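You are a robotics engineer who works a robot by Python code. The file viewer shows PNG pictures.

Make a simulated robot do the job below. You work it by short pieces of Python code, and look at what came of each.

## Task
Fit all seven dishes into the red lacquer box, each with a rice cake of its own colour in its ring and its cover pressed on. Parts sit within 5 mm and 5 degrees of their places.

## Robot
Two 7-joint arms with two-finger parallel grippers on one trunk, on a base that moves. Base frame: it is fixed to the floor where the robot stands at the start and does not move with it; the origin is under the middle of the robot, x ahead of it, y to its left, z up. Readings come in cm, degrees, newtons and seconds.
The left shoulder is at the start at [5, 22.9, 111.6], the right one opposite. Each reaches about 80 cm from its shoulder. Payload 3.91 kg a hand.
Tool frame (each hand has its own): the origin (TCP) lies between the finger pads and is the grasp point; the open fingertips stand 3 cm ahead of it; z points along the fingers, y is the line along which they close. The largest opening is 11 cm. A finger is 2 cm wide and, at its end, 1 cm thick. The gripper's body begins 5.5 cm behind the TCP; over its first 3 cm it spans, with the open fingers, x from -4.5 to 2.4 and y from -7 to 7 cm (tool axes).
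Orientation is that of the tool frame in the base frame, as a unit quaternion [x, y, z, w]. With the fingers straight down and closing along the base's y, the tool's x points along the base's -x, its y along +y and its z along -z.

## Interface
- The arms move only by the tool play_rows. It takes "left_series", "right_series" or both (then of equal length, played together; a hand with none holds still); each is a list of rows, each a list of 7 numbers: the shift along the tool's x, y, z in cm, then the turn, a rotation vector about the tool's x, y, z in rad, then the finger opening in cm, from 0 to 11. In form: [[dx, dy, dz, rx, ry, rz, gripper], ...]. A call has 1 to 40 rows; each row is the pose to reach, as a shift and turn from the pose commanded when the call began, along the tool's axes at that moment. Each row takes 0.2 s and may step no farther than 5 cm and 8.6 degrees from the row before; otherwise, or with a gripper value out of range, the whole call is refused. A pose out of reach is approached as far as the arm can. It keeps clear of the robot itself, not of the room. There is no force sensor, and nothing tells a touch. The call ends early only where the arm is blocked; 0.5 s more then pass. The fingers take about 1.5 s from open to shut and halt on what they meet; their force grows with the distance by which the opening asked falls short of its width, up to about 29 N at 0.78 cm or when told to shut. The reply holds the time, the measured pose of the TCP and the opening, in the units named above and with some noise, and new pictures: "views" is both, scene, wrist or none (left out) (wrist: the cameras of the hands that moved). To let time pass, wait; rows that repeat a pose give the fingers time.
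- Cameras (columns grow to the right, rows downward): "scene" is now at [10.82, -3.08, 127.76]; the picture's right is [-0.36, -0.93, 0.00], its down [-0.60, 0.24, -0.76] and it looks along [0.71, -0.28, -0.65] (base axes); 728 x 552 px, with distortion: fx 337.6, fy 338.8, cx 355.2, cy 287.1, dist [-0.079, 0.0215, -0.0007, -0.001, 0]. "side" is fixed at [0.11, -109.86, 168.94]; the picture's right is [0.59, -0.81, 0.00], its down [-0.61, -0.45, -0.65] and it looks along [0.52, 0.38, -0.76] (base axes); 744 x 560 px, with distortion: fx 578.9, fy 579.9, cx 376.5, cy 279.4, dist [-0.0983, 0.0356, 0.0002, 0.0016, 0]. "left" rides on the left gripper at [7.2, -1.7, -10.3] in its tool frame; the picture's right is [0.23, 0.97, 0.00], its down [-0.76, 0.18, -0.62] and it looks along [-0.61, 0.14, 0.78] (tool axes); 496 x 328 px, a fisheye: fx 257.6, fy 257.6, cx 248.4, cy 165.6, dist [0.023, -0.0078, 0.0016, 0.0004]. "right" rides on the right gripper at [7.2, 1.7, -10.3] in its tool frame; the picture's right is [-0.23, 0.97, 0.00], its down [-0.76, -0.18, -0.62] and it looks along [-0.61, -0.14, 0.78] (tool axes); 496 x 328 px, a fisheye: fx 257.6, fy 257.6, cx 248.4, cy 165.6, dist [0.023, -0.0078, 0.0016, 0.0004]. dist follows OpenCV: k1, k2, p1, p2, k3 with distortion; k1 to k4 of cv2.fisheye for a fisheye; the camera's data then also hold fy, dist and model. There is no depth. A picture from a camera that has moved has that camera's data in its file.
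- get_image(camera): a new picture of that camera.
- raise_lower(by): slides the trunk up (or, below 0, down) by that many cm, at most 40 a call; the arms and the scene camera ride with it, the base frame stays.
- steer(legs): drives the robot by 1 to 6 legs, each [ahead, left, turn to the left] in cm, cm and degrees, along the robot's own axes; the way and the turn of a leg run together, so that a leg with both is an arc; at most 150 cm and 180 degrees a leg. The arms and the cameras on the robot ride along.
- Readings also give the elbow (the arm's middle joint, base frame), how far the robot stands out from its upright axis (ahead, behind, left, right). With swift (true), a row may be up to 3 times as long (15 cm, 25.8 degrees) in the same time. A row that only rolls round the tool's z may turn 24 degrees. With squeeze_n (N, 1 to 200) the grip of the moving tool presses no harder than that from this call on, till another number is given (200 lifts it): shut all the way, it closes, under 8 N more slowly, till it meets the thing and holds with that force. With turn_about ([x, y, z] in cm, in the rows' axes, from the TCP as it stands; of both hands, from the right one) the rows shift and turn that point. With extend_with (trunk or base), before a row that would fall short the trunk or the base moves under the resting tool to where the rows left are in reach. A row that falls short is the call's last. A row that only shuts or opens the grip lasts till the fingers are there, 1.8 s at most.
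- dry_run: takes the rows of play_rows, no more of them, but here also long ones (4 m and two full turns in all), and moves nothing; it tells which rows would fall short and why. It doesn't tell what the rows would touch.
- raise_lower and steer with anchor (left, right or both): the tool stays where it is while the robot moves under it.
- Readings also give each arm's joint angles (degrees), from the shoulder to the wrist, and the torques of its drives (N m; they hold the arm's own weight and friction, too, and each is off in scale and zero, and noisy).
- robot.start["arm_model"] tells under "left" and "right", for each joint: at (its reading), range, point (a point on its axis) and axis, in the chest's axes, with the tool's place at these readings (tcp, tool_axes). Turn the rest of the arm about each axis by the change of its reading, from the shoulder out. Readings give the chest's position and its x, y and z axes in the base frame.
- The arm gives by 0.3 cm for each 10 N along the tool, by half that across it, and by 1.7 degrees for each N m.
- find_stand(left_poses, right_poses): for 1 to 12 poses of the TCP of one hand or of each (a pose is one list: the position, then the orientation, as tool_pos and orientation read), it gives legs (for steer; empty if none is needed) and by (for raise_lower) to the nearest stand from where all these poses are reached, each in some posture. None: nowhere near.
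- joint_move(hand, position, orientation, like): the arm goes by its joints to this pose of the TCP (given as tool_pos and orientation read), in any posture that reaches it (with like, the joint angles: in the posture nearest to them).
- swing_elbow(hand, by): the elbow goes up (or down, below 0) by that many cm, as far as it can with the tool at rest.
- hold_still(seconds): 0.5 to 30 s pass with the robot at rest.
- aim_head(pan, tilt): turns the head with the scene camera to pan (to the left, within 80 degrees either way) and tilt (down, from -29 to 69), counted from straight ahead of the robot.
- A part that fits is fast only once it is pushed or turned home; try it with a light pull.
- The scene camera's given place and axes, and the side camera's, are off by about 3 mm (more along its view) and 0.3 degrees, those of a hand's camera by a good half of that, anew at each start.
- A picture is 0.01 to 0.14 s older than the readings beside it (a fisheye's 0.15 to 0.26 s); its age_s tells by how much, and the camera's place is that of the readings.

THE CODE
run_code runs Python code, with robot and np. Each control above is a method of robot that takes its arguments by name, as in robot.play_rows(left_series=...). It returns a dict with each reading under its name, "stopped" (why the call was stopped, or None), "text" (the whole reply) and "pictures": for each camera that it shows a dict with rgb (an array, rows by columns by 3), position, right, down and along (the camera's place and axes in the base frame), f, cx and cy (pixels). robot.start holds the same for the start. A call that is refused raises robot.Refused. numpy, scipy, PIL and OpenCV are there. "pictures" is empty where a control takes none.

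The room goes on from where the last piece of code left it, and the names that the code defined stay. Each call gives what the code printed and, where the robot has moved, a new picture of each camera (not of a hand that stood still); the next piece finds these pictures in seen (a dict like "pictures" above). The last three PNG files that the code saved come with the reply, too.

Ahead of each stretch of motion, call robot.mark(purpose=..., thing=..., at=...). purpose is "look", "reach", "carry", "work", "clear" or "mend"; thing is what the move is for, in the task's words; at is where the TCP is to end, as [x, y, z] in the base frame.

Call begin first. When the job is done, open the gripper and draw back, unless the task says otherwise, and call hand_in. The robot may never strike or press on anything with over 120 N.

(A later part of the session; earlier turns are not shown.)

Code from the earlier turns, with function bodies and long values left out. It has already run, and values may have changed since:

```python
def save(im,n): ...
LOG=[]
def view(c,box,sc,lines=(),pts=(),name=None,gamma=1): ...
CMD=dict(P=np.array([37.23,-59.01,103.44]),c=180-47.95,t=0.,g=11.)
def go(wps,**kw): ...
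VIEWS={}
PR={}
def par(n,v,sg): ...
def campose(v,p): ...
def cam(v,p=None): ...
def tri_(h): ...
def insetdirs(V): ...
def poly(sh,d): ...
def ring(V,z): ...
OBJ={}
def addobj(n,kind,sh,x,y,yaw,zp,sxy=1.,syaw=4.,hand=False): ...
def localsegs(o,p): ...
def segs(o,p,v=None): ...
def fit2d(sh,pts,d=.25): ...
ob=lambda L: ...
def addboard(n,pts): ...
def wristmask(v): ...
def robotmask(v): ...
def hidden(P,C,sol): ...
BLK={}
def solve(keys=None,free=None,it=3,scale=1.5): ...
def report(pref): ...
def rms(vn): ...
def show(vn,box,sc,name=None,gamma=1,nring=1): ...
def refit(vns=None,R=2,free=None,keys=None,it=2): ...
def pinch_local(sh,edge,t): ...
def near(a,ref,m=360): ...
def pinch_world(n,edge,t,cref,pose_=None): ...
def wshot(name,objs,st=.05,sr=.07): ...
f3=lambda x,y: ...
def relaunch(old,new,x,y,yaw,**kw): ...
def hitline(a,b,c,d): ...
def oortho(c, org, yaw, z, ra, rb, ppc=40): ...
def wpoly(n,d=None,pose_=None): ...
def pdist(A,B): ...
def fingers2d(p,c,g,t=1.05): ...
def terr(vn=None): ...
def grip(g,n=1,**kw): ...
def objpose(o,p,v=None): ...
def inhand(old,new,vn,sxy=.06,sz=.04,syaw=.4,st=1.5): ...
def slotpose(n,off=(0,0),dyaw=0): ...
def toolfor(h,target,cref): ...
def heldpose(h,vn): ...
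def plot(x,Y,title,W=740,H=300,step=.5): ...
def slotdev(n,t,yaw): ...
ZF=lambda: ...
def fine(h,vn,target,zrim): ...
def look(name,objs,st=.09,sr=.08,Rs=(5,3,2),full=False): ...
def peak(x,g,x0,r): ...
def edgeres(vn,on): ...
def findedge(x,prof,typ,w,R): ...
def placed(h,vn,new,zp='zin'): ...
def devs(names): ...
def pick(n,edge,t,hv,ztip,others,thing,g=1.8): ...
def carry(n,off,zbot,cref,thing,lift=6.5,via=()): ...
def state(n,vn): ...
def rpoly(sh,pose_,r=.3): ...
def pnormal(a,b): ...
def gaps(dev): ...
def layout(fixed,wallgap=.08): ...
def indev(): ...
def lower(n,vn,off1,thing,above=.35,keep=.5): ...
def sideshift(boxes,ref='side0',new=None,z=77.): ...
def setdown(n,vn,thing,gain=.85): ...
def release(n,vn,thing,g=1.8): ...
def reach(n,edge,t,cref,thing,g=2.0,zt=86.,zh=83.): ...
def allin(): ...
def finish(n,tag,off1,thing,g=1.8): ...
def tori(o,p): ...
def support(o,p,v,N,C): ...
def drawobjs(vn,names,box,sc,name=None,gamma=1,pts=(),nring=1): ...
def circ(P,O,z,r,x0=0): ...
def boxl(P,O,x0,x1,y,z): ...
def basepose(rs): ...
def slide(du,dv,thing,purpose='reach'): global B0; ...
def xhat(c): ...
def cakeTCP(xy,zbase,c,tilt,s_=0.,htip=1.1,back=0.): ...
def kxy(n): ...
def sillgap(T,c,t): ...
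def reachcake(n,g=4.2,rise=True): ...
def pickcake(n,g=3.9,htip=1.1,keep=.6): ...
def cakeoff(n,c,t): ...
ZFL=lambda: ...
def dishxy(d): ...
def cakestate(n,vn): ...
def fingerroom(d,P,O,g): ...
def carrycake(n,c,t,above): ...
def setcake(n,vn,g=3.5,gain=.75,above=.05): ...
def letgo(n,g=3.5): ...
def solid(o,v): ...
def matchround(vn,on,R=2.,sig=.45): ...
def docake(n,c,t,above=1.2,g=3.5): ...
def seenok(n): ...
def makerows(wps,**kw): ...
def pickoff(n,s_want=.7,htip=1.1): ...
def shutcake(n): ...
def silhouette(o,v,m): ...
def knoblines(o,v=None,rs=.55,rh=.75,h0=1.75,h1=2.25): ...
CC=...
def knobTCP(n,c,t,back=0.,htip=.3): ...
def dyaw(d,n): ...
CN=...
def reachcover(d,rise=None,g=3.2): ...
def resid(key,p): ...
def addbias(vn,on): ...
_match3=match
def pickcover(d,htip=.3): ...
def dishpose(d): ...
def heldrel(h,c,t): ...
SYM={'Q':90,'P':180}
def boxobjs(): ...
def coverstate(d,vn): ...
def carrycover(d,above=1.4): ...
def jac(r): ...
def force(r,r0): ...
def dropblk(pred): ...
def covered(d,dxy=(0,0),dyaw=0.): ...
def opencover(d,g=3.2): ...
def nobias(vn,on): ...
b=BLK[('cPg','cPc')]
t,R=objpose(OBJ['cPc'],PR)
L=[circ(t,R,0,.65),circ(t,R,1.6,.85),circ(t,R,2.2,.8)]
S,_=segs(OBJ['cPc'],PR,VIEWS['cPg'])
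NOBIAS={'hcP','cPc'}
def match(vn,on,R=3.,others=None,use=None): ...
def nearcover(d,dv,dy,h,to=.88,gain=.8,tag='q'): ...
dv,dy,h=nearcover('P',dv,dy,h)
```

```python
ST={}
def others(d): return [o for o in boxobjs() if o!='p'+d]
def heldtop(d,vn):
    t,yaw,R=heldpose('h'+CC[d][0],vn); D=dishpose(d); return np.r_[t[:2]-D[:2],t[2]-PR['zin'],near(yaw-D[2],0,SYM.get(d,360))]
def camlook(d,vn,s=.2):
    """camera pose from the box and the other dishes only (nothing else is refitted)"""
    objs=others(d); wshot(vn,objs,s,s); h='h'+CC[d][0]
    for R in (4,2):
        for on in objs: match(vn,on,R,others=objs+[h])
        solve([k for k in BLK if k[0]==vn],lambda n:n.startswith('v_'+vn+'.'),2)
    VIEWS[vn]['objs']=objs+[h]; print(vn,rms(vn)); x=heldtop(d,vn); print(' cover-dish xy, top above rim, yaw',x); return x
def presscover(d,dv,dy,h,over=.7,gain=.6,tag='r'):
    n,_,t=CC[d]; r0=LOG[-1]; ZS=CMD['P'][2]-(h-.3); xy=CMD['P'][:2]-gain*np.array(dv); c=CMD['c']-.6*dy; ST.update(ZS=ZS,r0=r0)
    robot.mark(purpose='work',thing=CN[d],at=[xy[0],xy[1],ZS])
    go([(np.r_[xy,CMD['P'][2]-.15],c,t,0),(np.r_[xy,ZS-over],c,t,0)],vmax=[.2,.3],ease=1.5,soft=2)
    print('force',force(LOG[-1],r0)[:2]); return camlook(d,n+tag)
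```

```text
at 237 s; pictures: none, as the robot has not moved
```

```python
def camlook(d,vn,s=.2):
    objs=others(d); h='h'+CC[d][0]; wshot(vn,objs+[h],s,s)
    for R in (4,2):
        for on in objs: match(vn,on,R)
        solve([k for k in BLK if k[0]==vn],lambda n:n.startswith('v_'+vn+'.'),2)
    print(vn,rms(vn)); x=heldtop(d,vn); print(' cover-dish xy, top above rim, yaw',x); return x
presscover('P',dv,dy,h)
view(VIEWS['cPr'],(120,10,420,200),4.5,name='b.png');
```

```text
t 239.0 P [ 61.81 -49.81  82.25] err [-0.052  0.1    0.592] rot [ 0.432 -0.256  0.081] gap 1.65 q [78.1, 122.5, -105.6, 100.9, -94.4, 57.5, -140.0] elb 114.02 cz 111.71
force (array([  1.474,  -1.239, -15.377]), -13.818797731424972)
cPr {'pG1': (11, 0.09), 'pG2': (31, 0.06), 'pY1': (13, 0.12), 'pQ': (37, 0.05), 'pY2': (27, 0.08), 'pcM': (35, 0.29), 'box': (17, 0.06)}
 cover-dish xy, top above rim, yaw [ 0.031 -0.017  0.346  0.033]
at 239 s; pictures: scene, left, side, b.png
```

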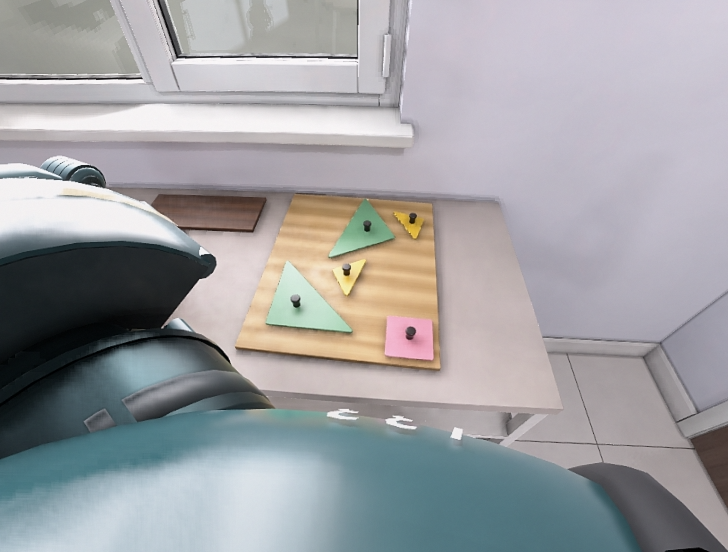

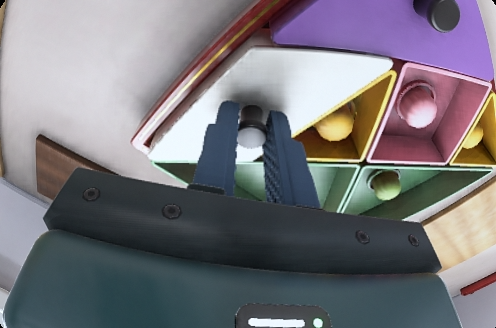

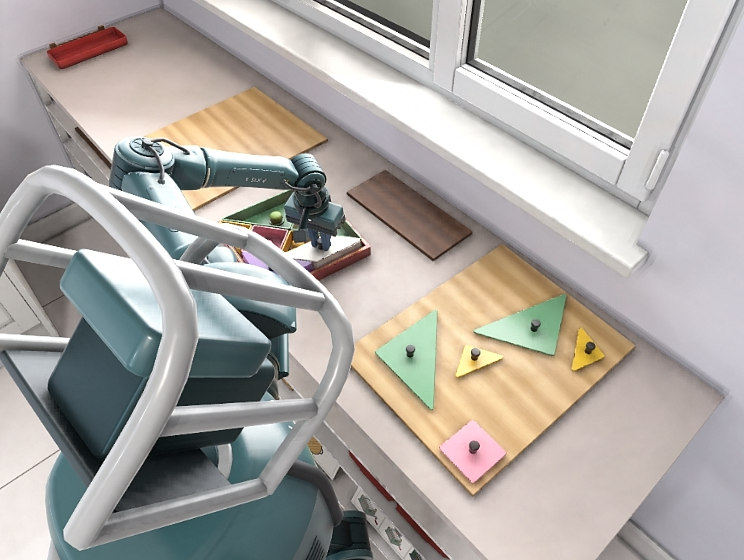

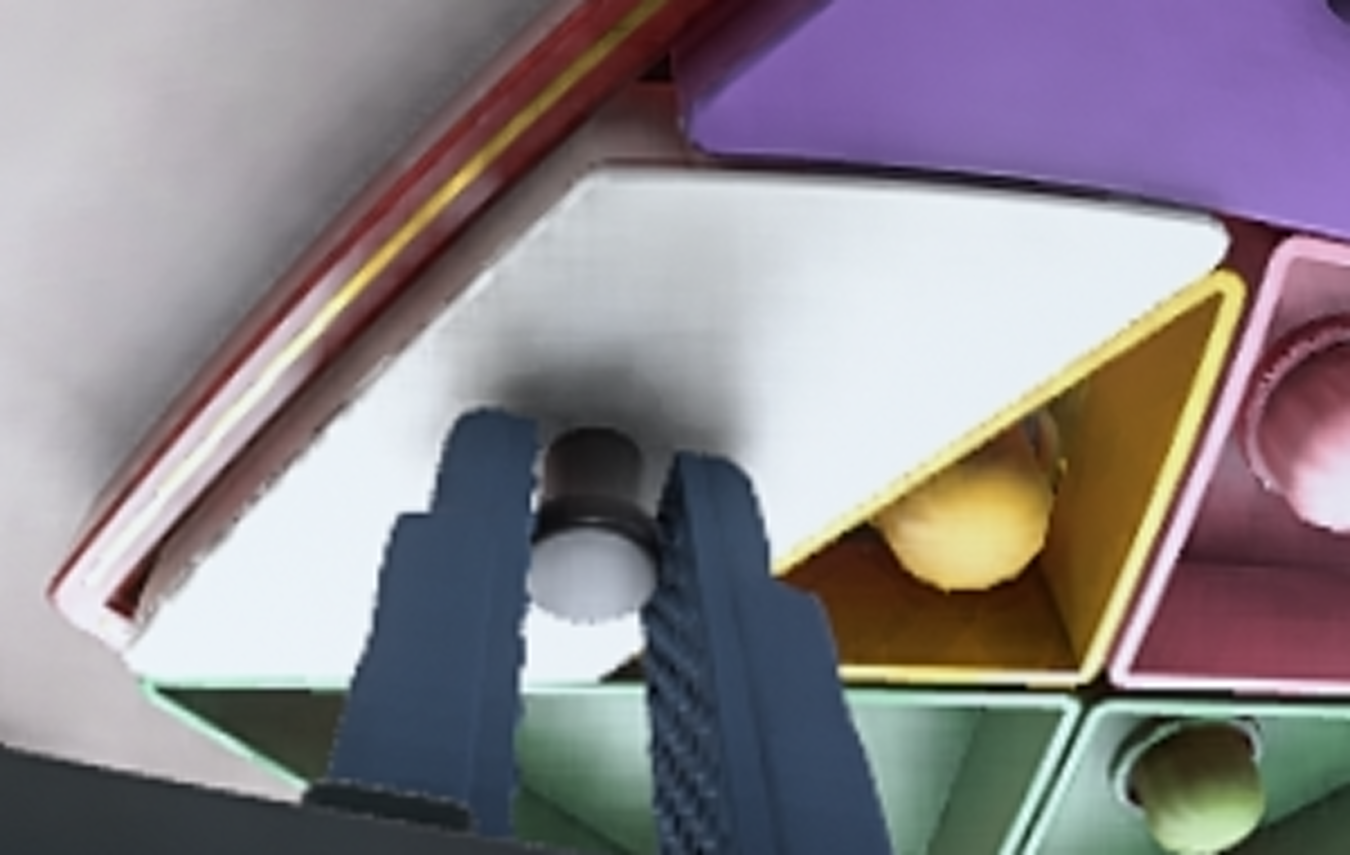

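```python
def pullcover(d,up_=.5,tag='t',box=(100,0,420,220),sc=3):
    n,_,t=CC[d]; T=np.r_[CMD['P'][:2],ST['ZS']+up_]
    robot.mark(purpose='work',thing=CN[d],at=[float(x) for x in T])
    go([(T,CMD['c'],t,0)],vmax=.5,ease=1.5,soft=2); print('force',force(LOG[-1],ST['r0'])[:2]); x=camlook(d,n+tag)
    save(np.concatenate([view(VIEWS[n+'q'],box,sc),view(VIEWS[n+tag],box,sc)]),'a.png'); return x
pullcover('P',box=(130,15,410,175),sc=4.4)
```

```text
t 240.4 P [ 61.85 -49.88  82.87] err [-0.012  0.03   0.012] rot [ 0.411  0.086 -0.144] gap 1.65 q [78.0, 122.9, -104.4, 101.3, -94.1, 58.7, -140.2] elb 114.37 cz 111.7
force (array([-0.674,  0.819,  0.858]), 0.13757003284638902)
cPt {'pG1': (13, 0.11), 'pG2': (29, 0.06), 'pY1': (13, 0.12), 'pQ': (37, 0.04), 'pY2': (14, 0.07), 'pcM': (41, 0.21), 'box': (17, 0.1)}
 cover-dish xy, top above rim, yaw [ 0.161 -0.057  0.759 -0.007]
at 240 s; pictures: scene, left, side, a.png
```

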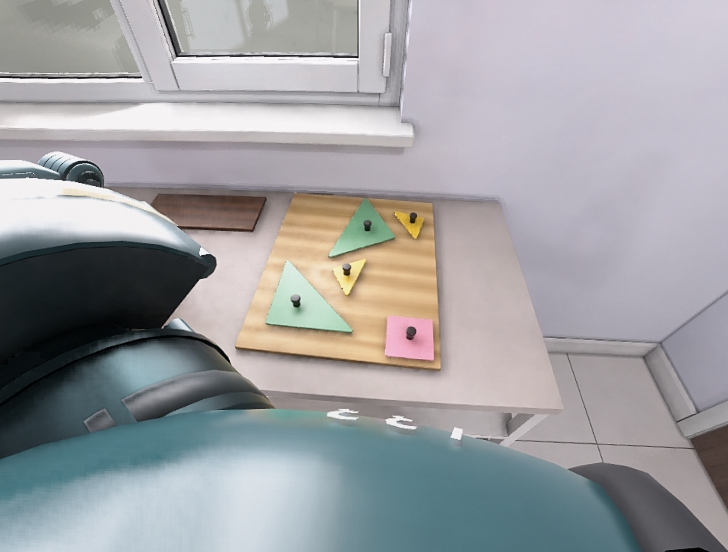

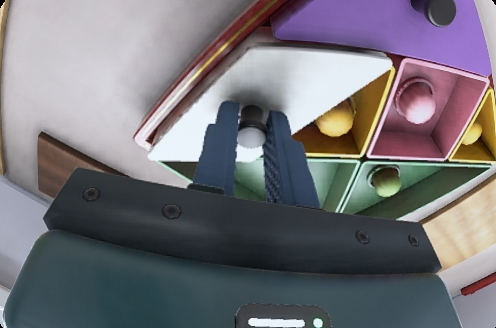

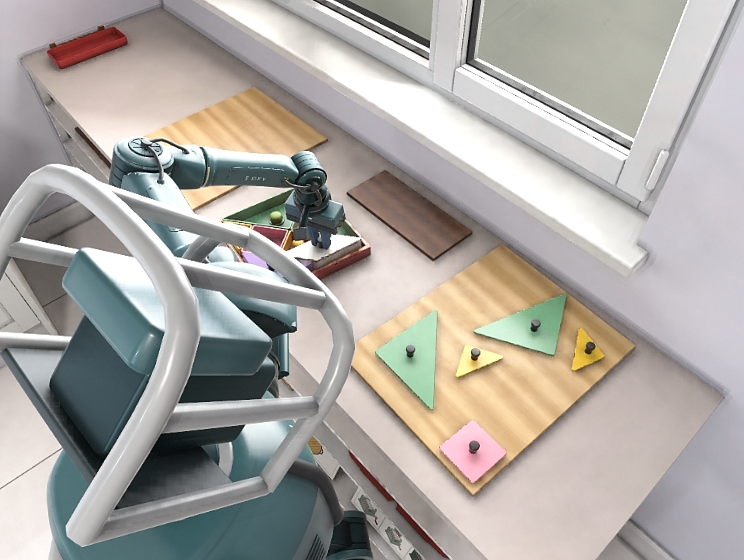

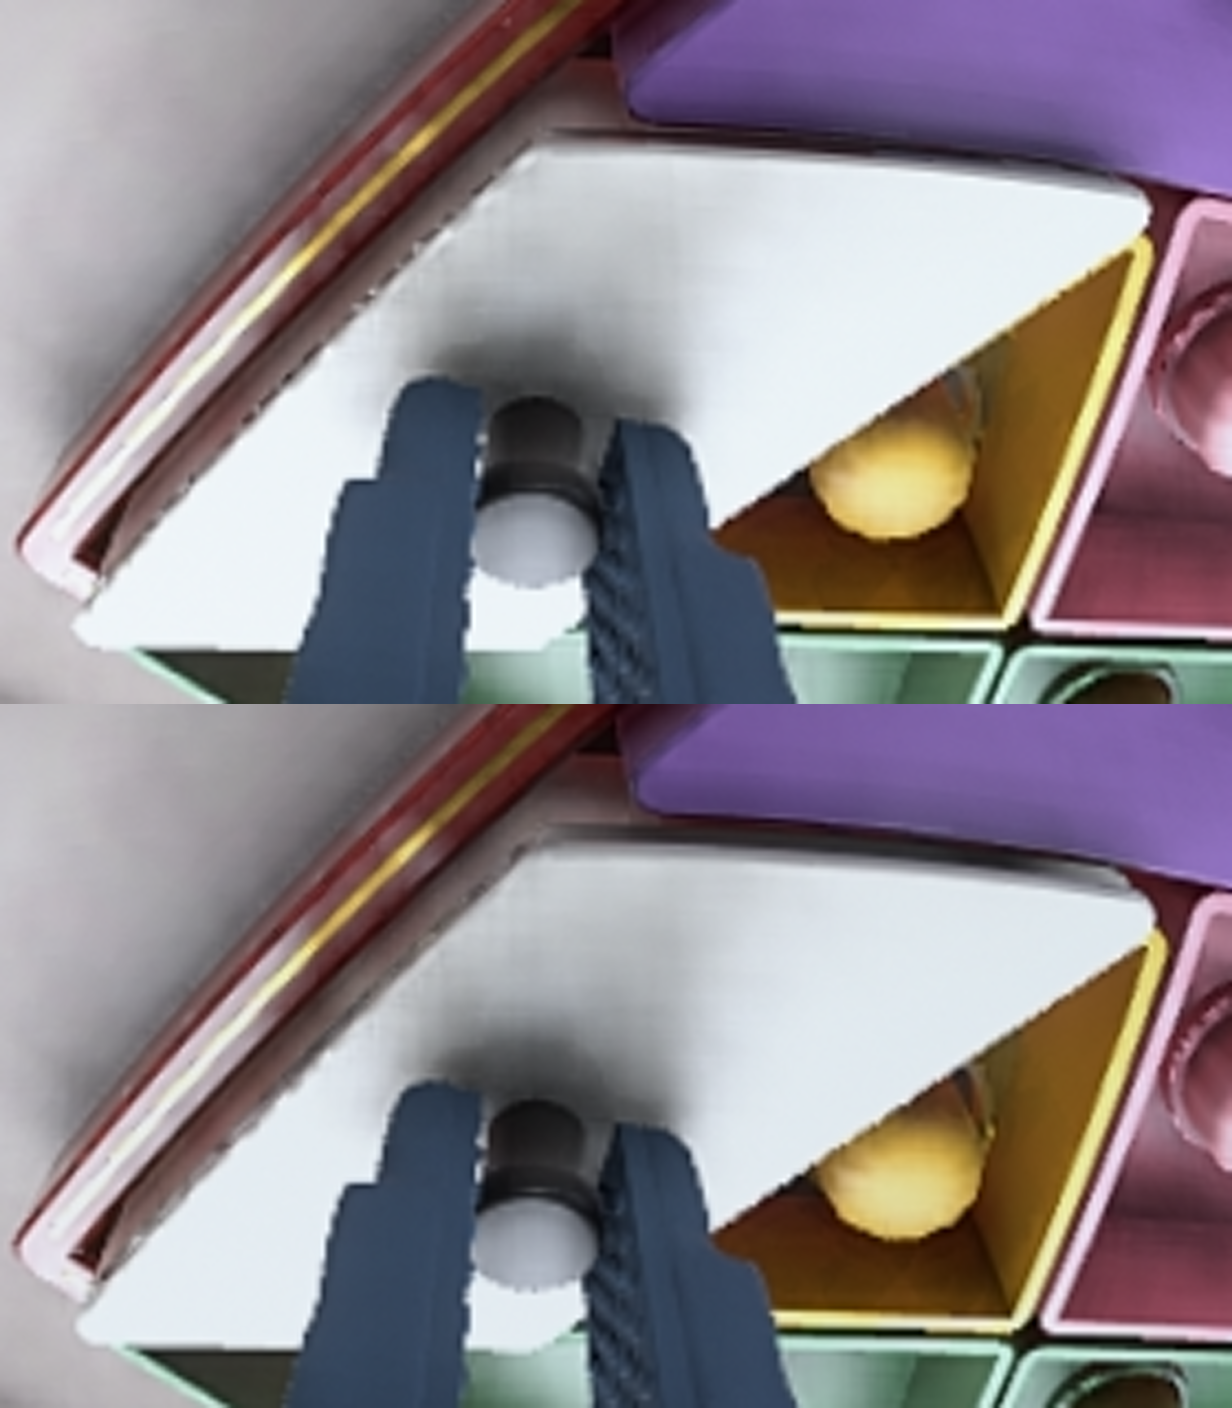

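```python
def trio(n,box,sc,name,gamma=1,tags='qrt',ax=0,lines=None):
    save(np.concatenate([view(cam(n+t),box,sc,gamma=gamma,lines=lines(n+t) if lines else ()) for t in tags],ax),name)
trio('cP',(300,35,400,75),12,'a.png',.8)
trio('cP',(135,110,195,170),8,'b.png',1,ax=1)
trio('cP',(200,25,280,85),7,'c.png',1,ax=1)
```

```text
at 240 s; pictures: a.png, b.png, c.png
```

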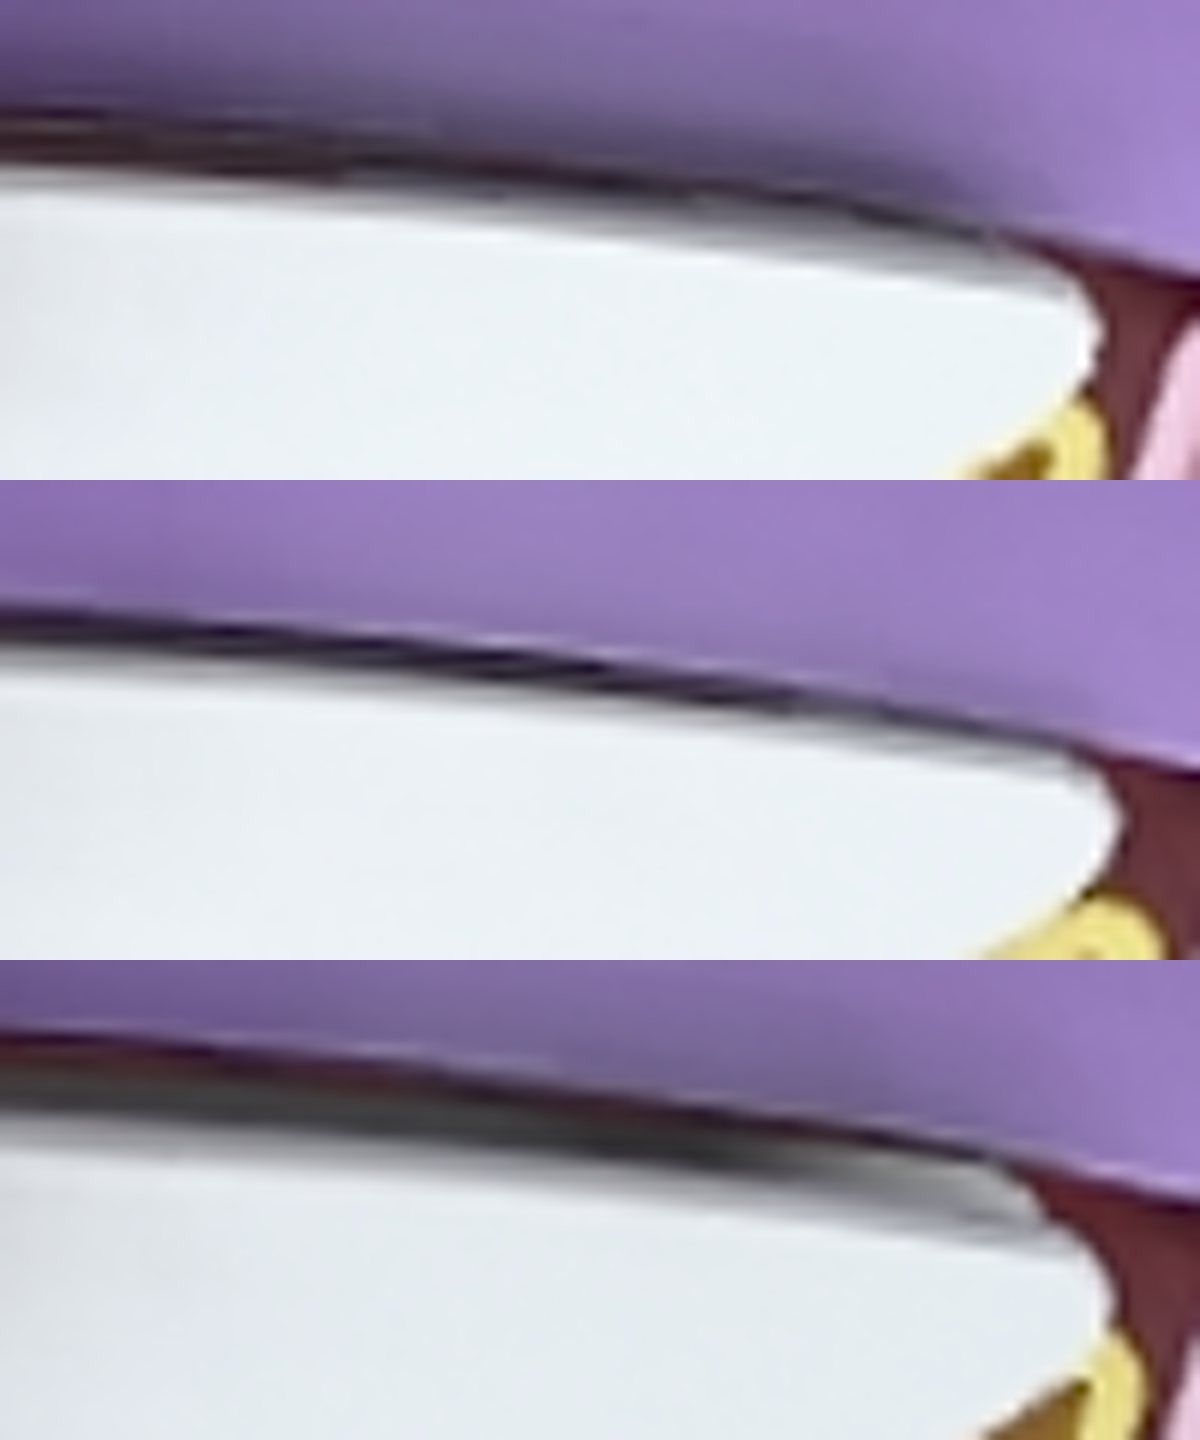

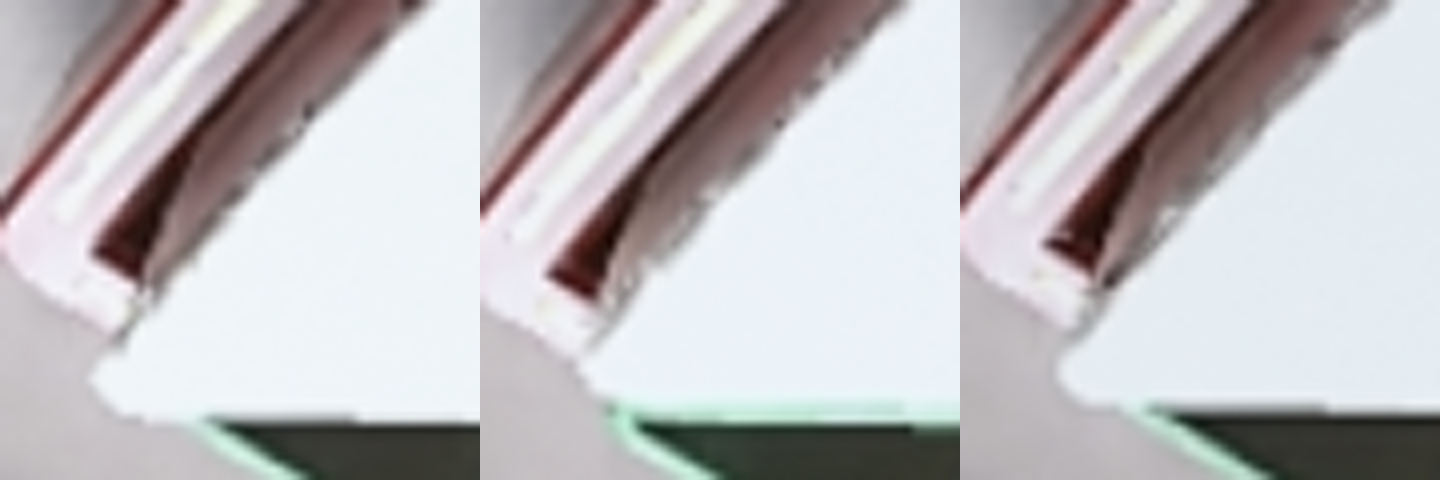

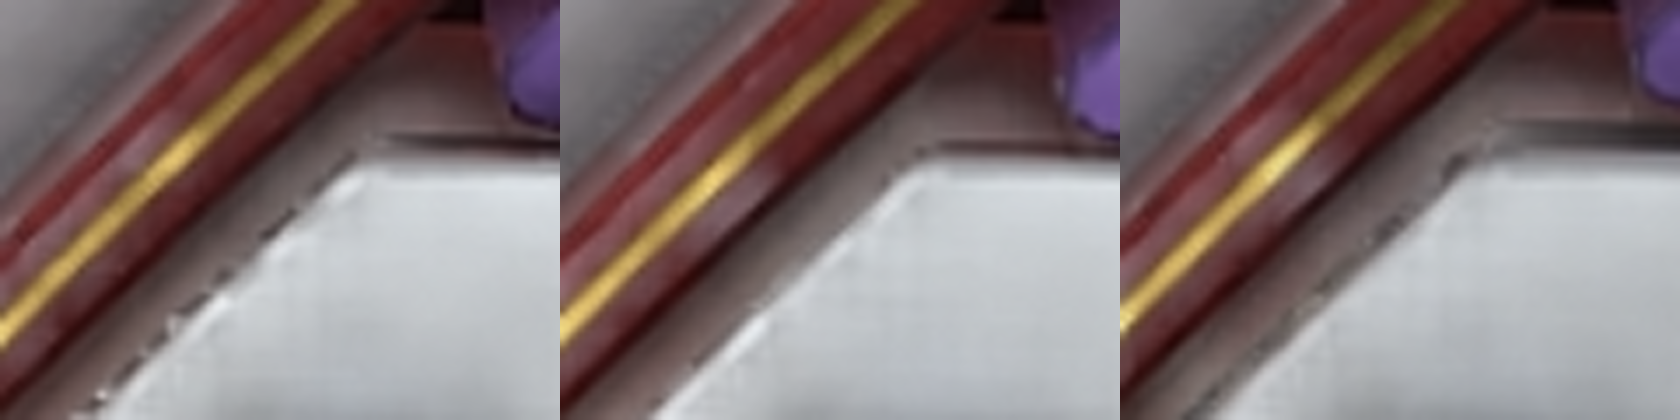

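```python
trio('cM',(120,70,220,150),5.5,'a.png',.7,tags='qst',ax=1)
trio('cM',(235,15,305,85),7.5,'b.png',.6,tags='qst',ax=1)
trio('cM',(290,90,360,200),7,'c.png',.7,tags='qst',ax=1)
```

```text
at 240 s; pictures: a.png, b.png, c.png
```

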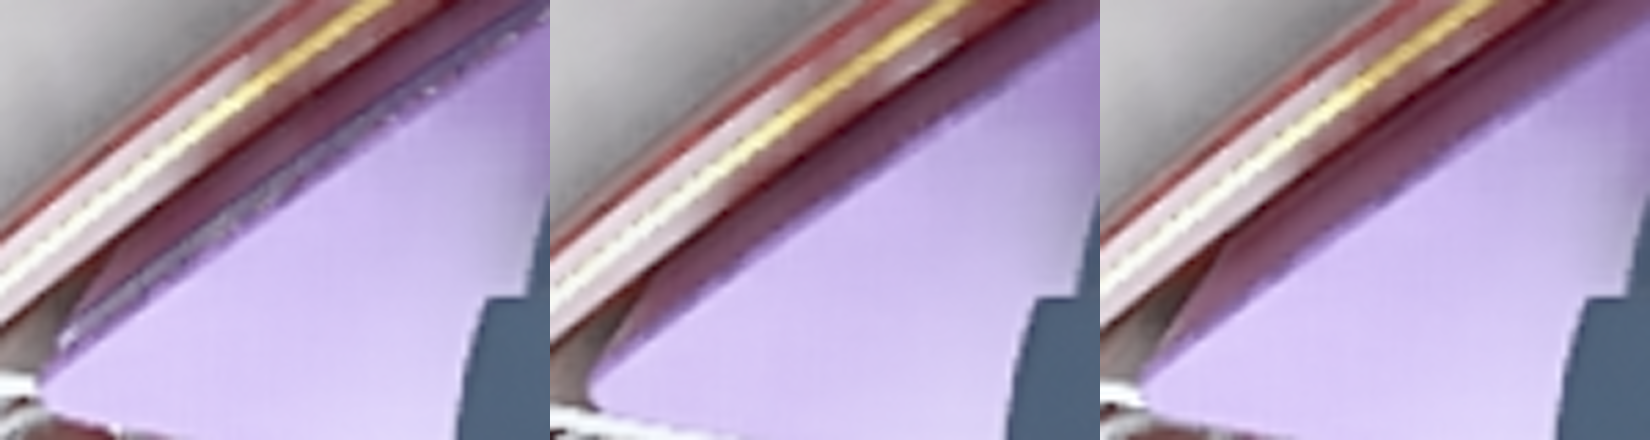

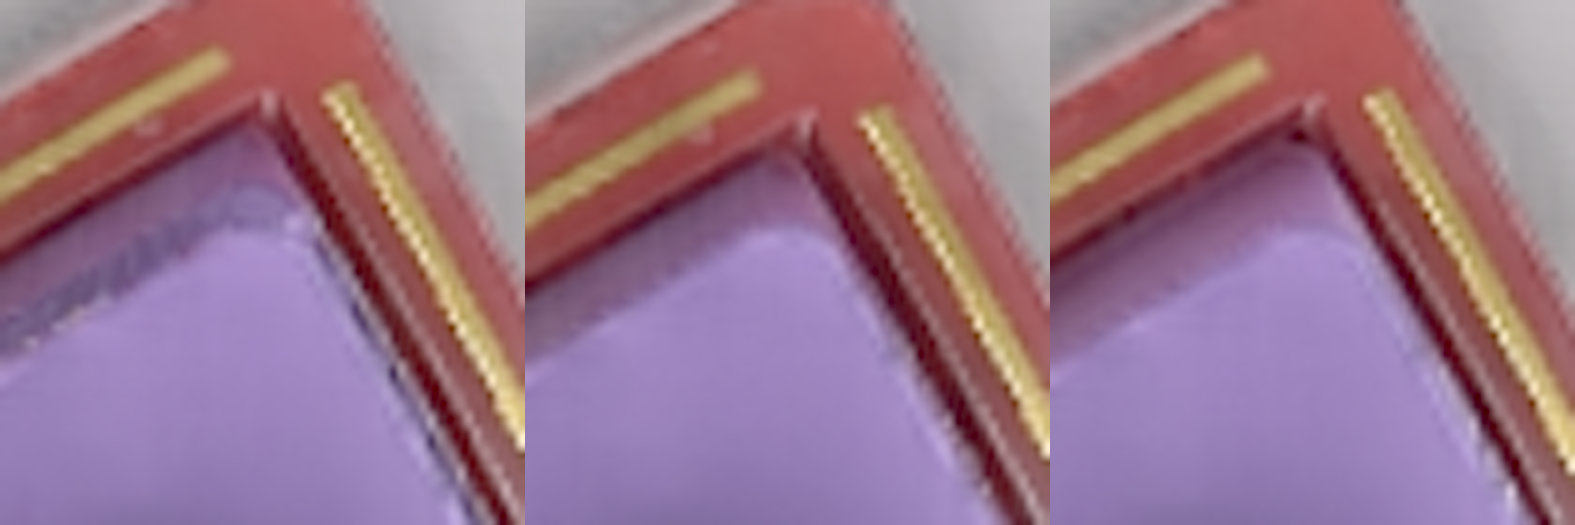

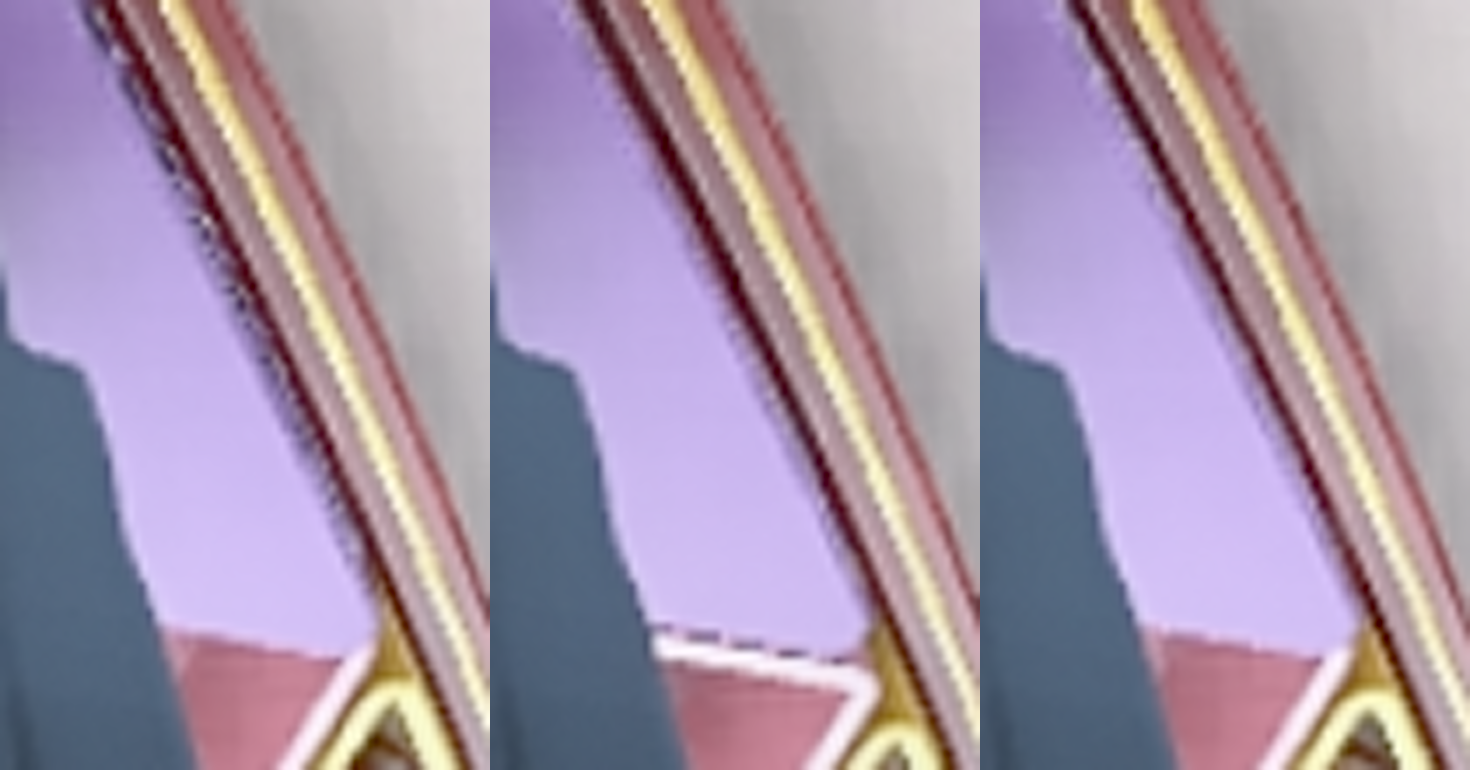

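```python
robot.mark(purpose='mend',thing=CN['P'],at=[CMD['P'][0],CMD['P'][1],ST['ZS']+.85])
T=np.r_[CMD['P'][:2]-.5*np.array([.161,-.057]),ST['ZS']+.85]
go([(T,CMD['c'],-8,0)],vmax=.4,ease=1.5,soft=2)
look('cPq2',['hcP']+boxobjs(),Rs=(4,2)); report(['hcP','pP']); edgeres('cPq2','hcP'); edgeres('cPq2','pP'); dv,dy,h=coverstate('P','cPq2')
show('cPq2',(130,15,410,175),4.4,'a.png');
```

```text
t 241.5 P [ 61.76 -49.83  83.19] err [-0.022  0.052 -0.018] rot [ 0.399  0.2   -0.143] gap 1.65 q [77.8, 123.4, -103.8, 101.5, -93.8, 59.2, -140.6] elb 114.59 cz 111.7
cPq2 {'hcP': (54, 0.49), 'pG1': (12, 0.15), 'pG2': (30, 0.09), 'pY1': (16, 0.13), 'pQ': (36, 0.05), 'pY2': (14, 0.12), 'pP': (22, 0.48), 'pcM': (41, 0.34), 'box': (22, 0.08)}
hcP.x=0.00(0.02)  hcP.y=0.01(0.02)  hcP.yaw=148.53(0.15)  hcP.z=-3.47(0.02)  hcP.rx=0.22(0.22)  hcP.ry=-7.81(0.23)
pP.x=62.05(0.00)  pP.y=-49.75(0.00)  pP.yaw=-19.18(0.02)
cPq2 hcP {0: (5, -0.92), 1: (14, 0.3), 2: (16, 0.6), 3: (19, 0.13)}
cPq2 pP {2: (12, -0.97), 3: (10, 0.07)}
cover-dish [-0.048  0.011] (box) [-0.049 -0.006] yaw -0.08 top above rim 1.14 tilt [-0.169 -0.178] err [-0.058  0.07  -0.068]
at 242 s; pictures: scene, left, side, a.png
```

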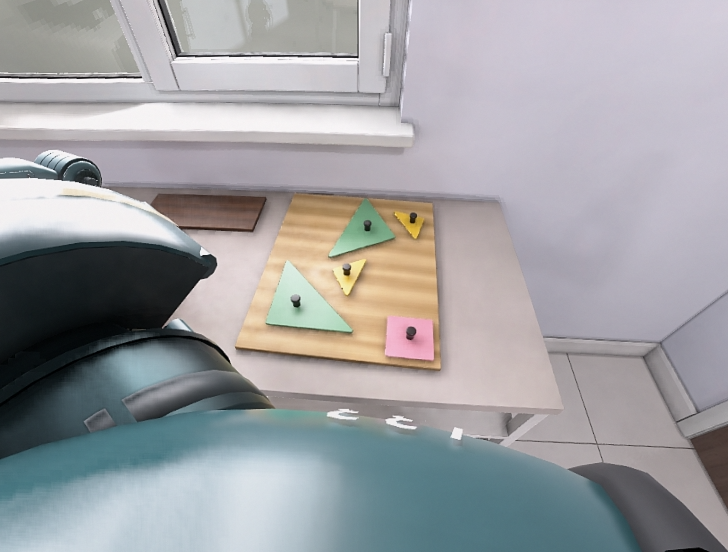

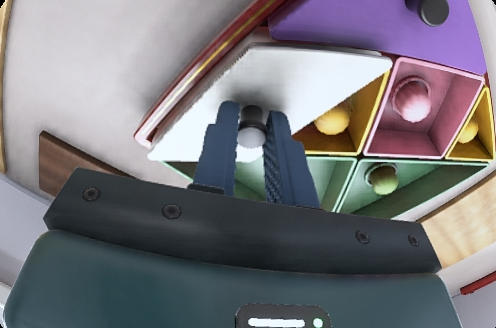

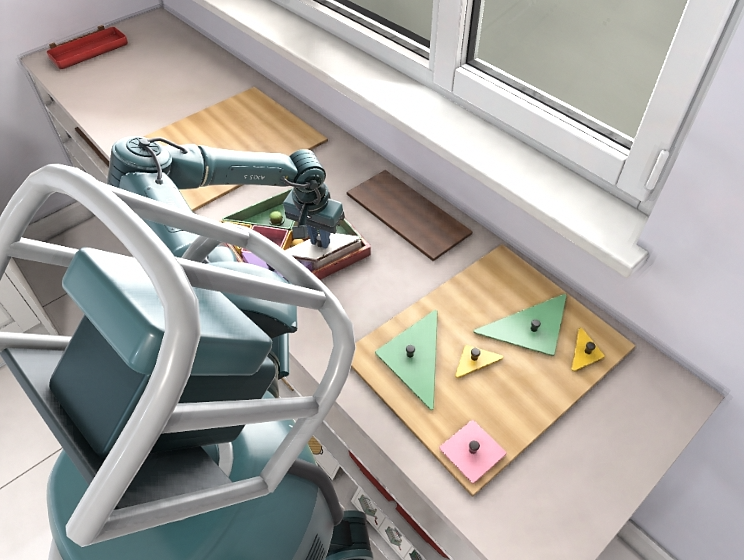

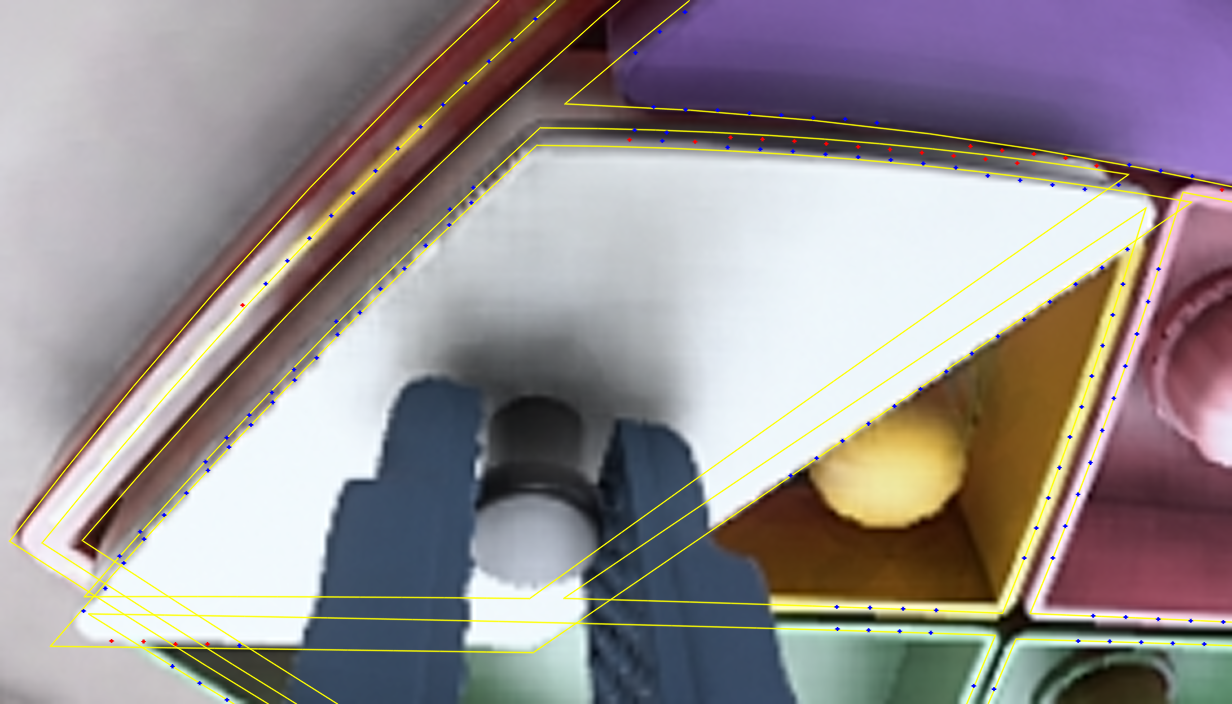

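```python
def rehold(d,vn,sxy=.05,sz=.08,syaw=1.,st=1.,ids=None):
    h='h'+CC[d][0]; dropblk(lambda k:k[1]==h)
    for k,s in (('x',sxy),('y',.02),('z',sz),('yaw',syaw),('rx',st*.6),('ry',st)): par(h+'.'+k,PR[h+'.'+k],s)
    for R in (3,2):
        match(vn,h,R); solve([k for k in BLK if k[0]==vn],lambda n:n.startswith(h+'.') or n.startswith('v_'+vn+'.'),3)
    report([h]); edgeres(vn,h)
rehold('P','cPq2'); dv,dy,h=coverstate('P','cPq2')
a=VIEWS['cPg']['rgb'].astype(float); 
def kl(vn):
    t,R=objpose(OBJ['hcP'],PR,VIEWS[vn]); S,_=segs(OBJ['hcP'],PR,VIEWS[vn]); return [circ(t,R,0,.65),circ(t,R,2.2,.8)]+list(S[:4])
view(cam('cPq2'),(135,30,405,175),5,lines=kl('cPq2'),name='a.png');
trio('cP',(228,98,276,156),10,'b.png',.6,tags=['g','q','r','q2'],ax=1)
```

```text
hcP.x=0.03(0.03)  hcP.y=0.00(0.02)  hcP.yaw=148.49(0.36)  hcP.z=-3.48(0.04)  hcP.rx=-0.15(0.43)  hcP.ry=-8.15(0.65)
cPq2 hcP {0: (5, 0.07), 1: (14, 0.01), 2: (16, 0.29), 3: (19, -0.16)}
cover-dish [-0.087  0.015] (box) [-0.087 -0.016] yaw -0.10 top above rim 1.13 tilt [ 0.242 -0.459] err [-0.058  0.07  -0.068]
at 242 s; pictures: a.png, b.png
```

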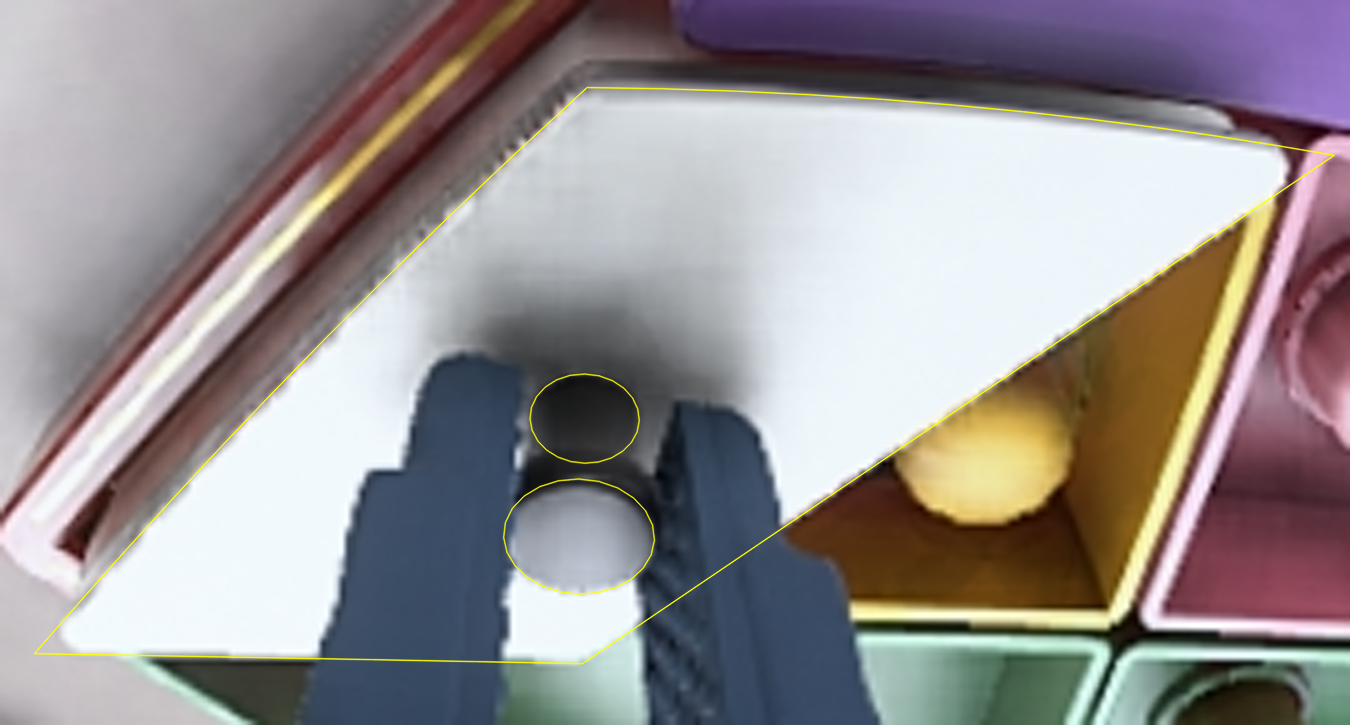

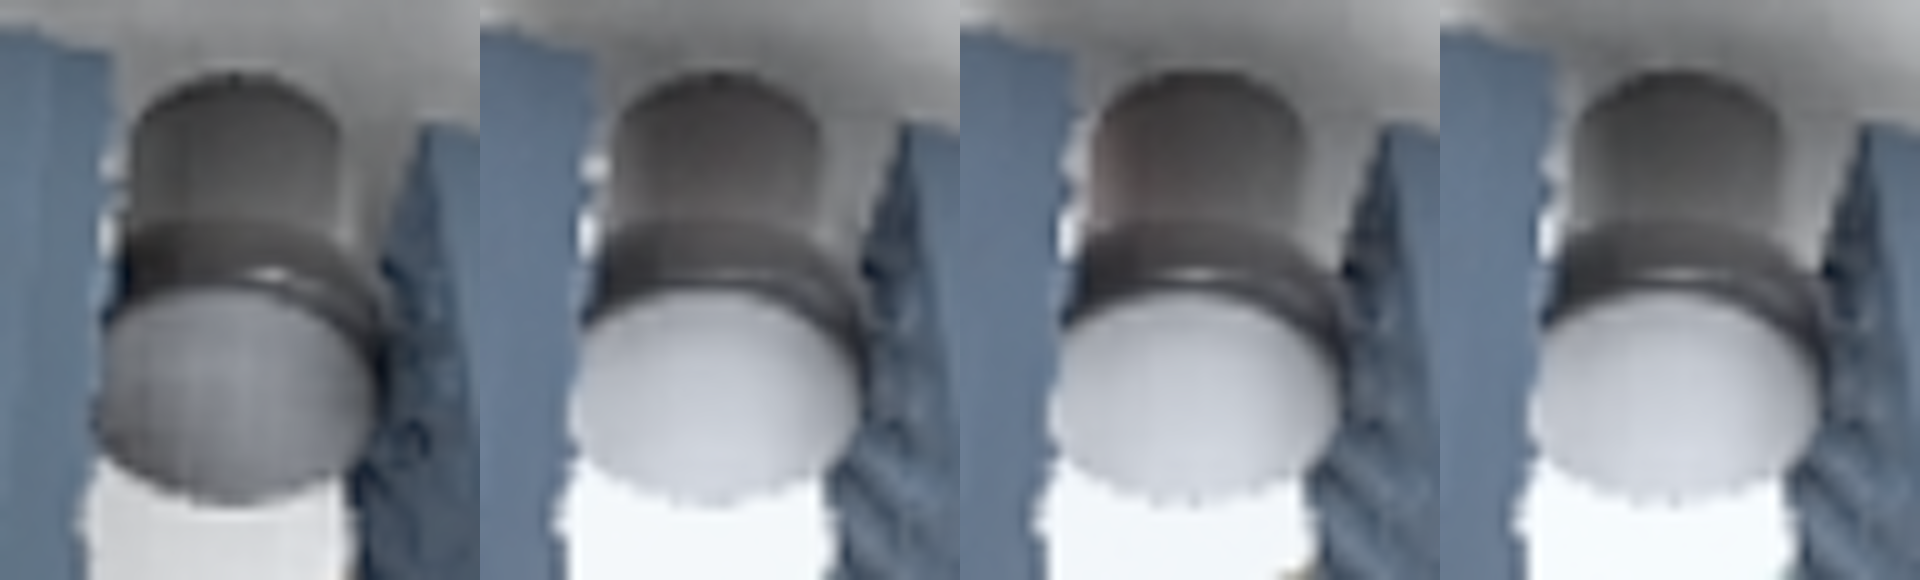

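```python
presscover('P',np.array([-.06,.015]),dy,h,over=1.25,gain=.5,tag='r2')
trio('cP',(130,15,410,175),4.4,'a.png',tags=['r','r2'])
```

```text
t 243.8 P [ 61.63 -49.77  82.32] err [-0.182  0.119  1.192] rot [ 0.36  -0.732  0.138] gap 1.65 q [79.8, 123.0, -106.5, 101.1, -95.5, 57.8, -139.9] elb 113.87 cz 111.78
force (array([  3.021,  -2.884, -26.669]), -23.272812728715568)
cPr2 {'pG1': (12, 0.07), 'pG2': (31, 0.07), 'pY1': (13, 0.09), 'pQ': (37, 0.07), 'pY2': (27, 0.1), 'pcM': (34, 0.3), 'box': (18, 0.06)}
 cover-dish xy, top above rim, yaw [-0.055  0.075  0.313  0.075]
at 244 s; pictures: scene, left, side, a.png
```

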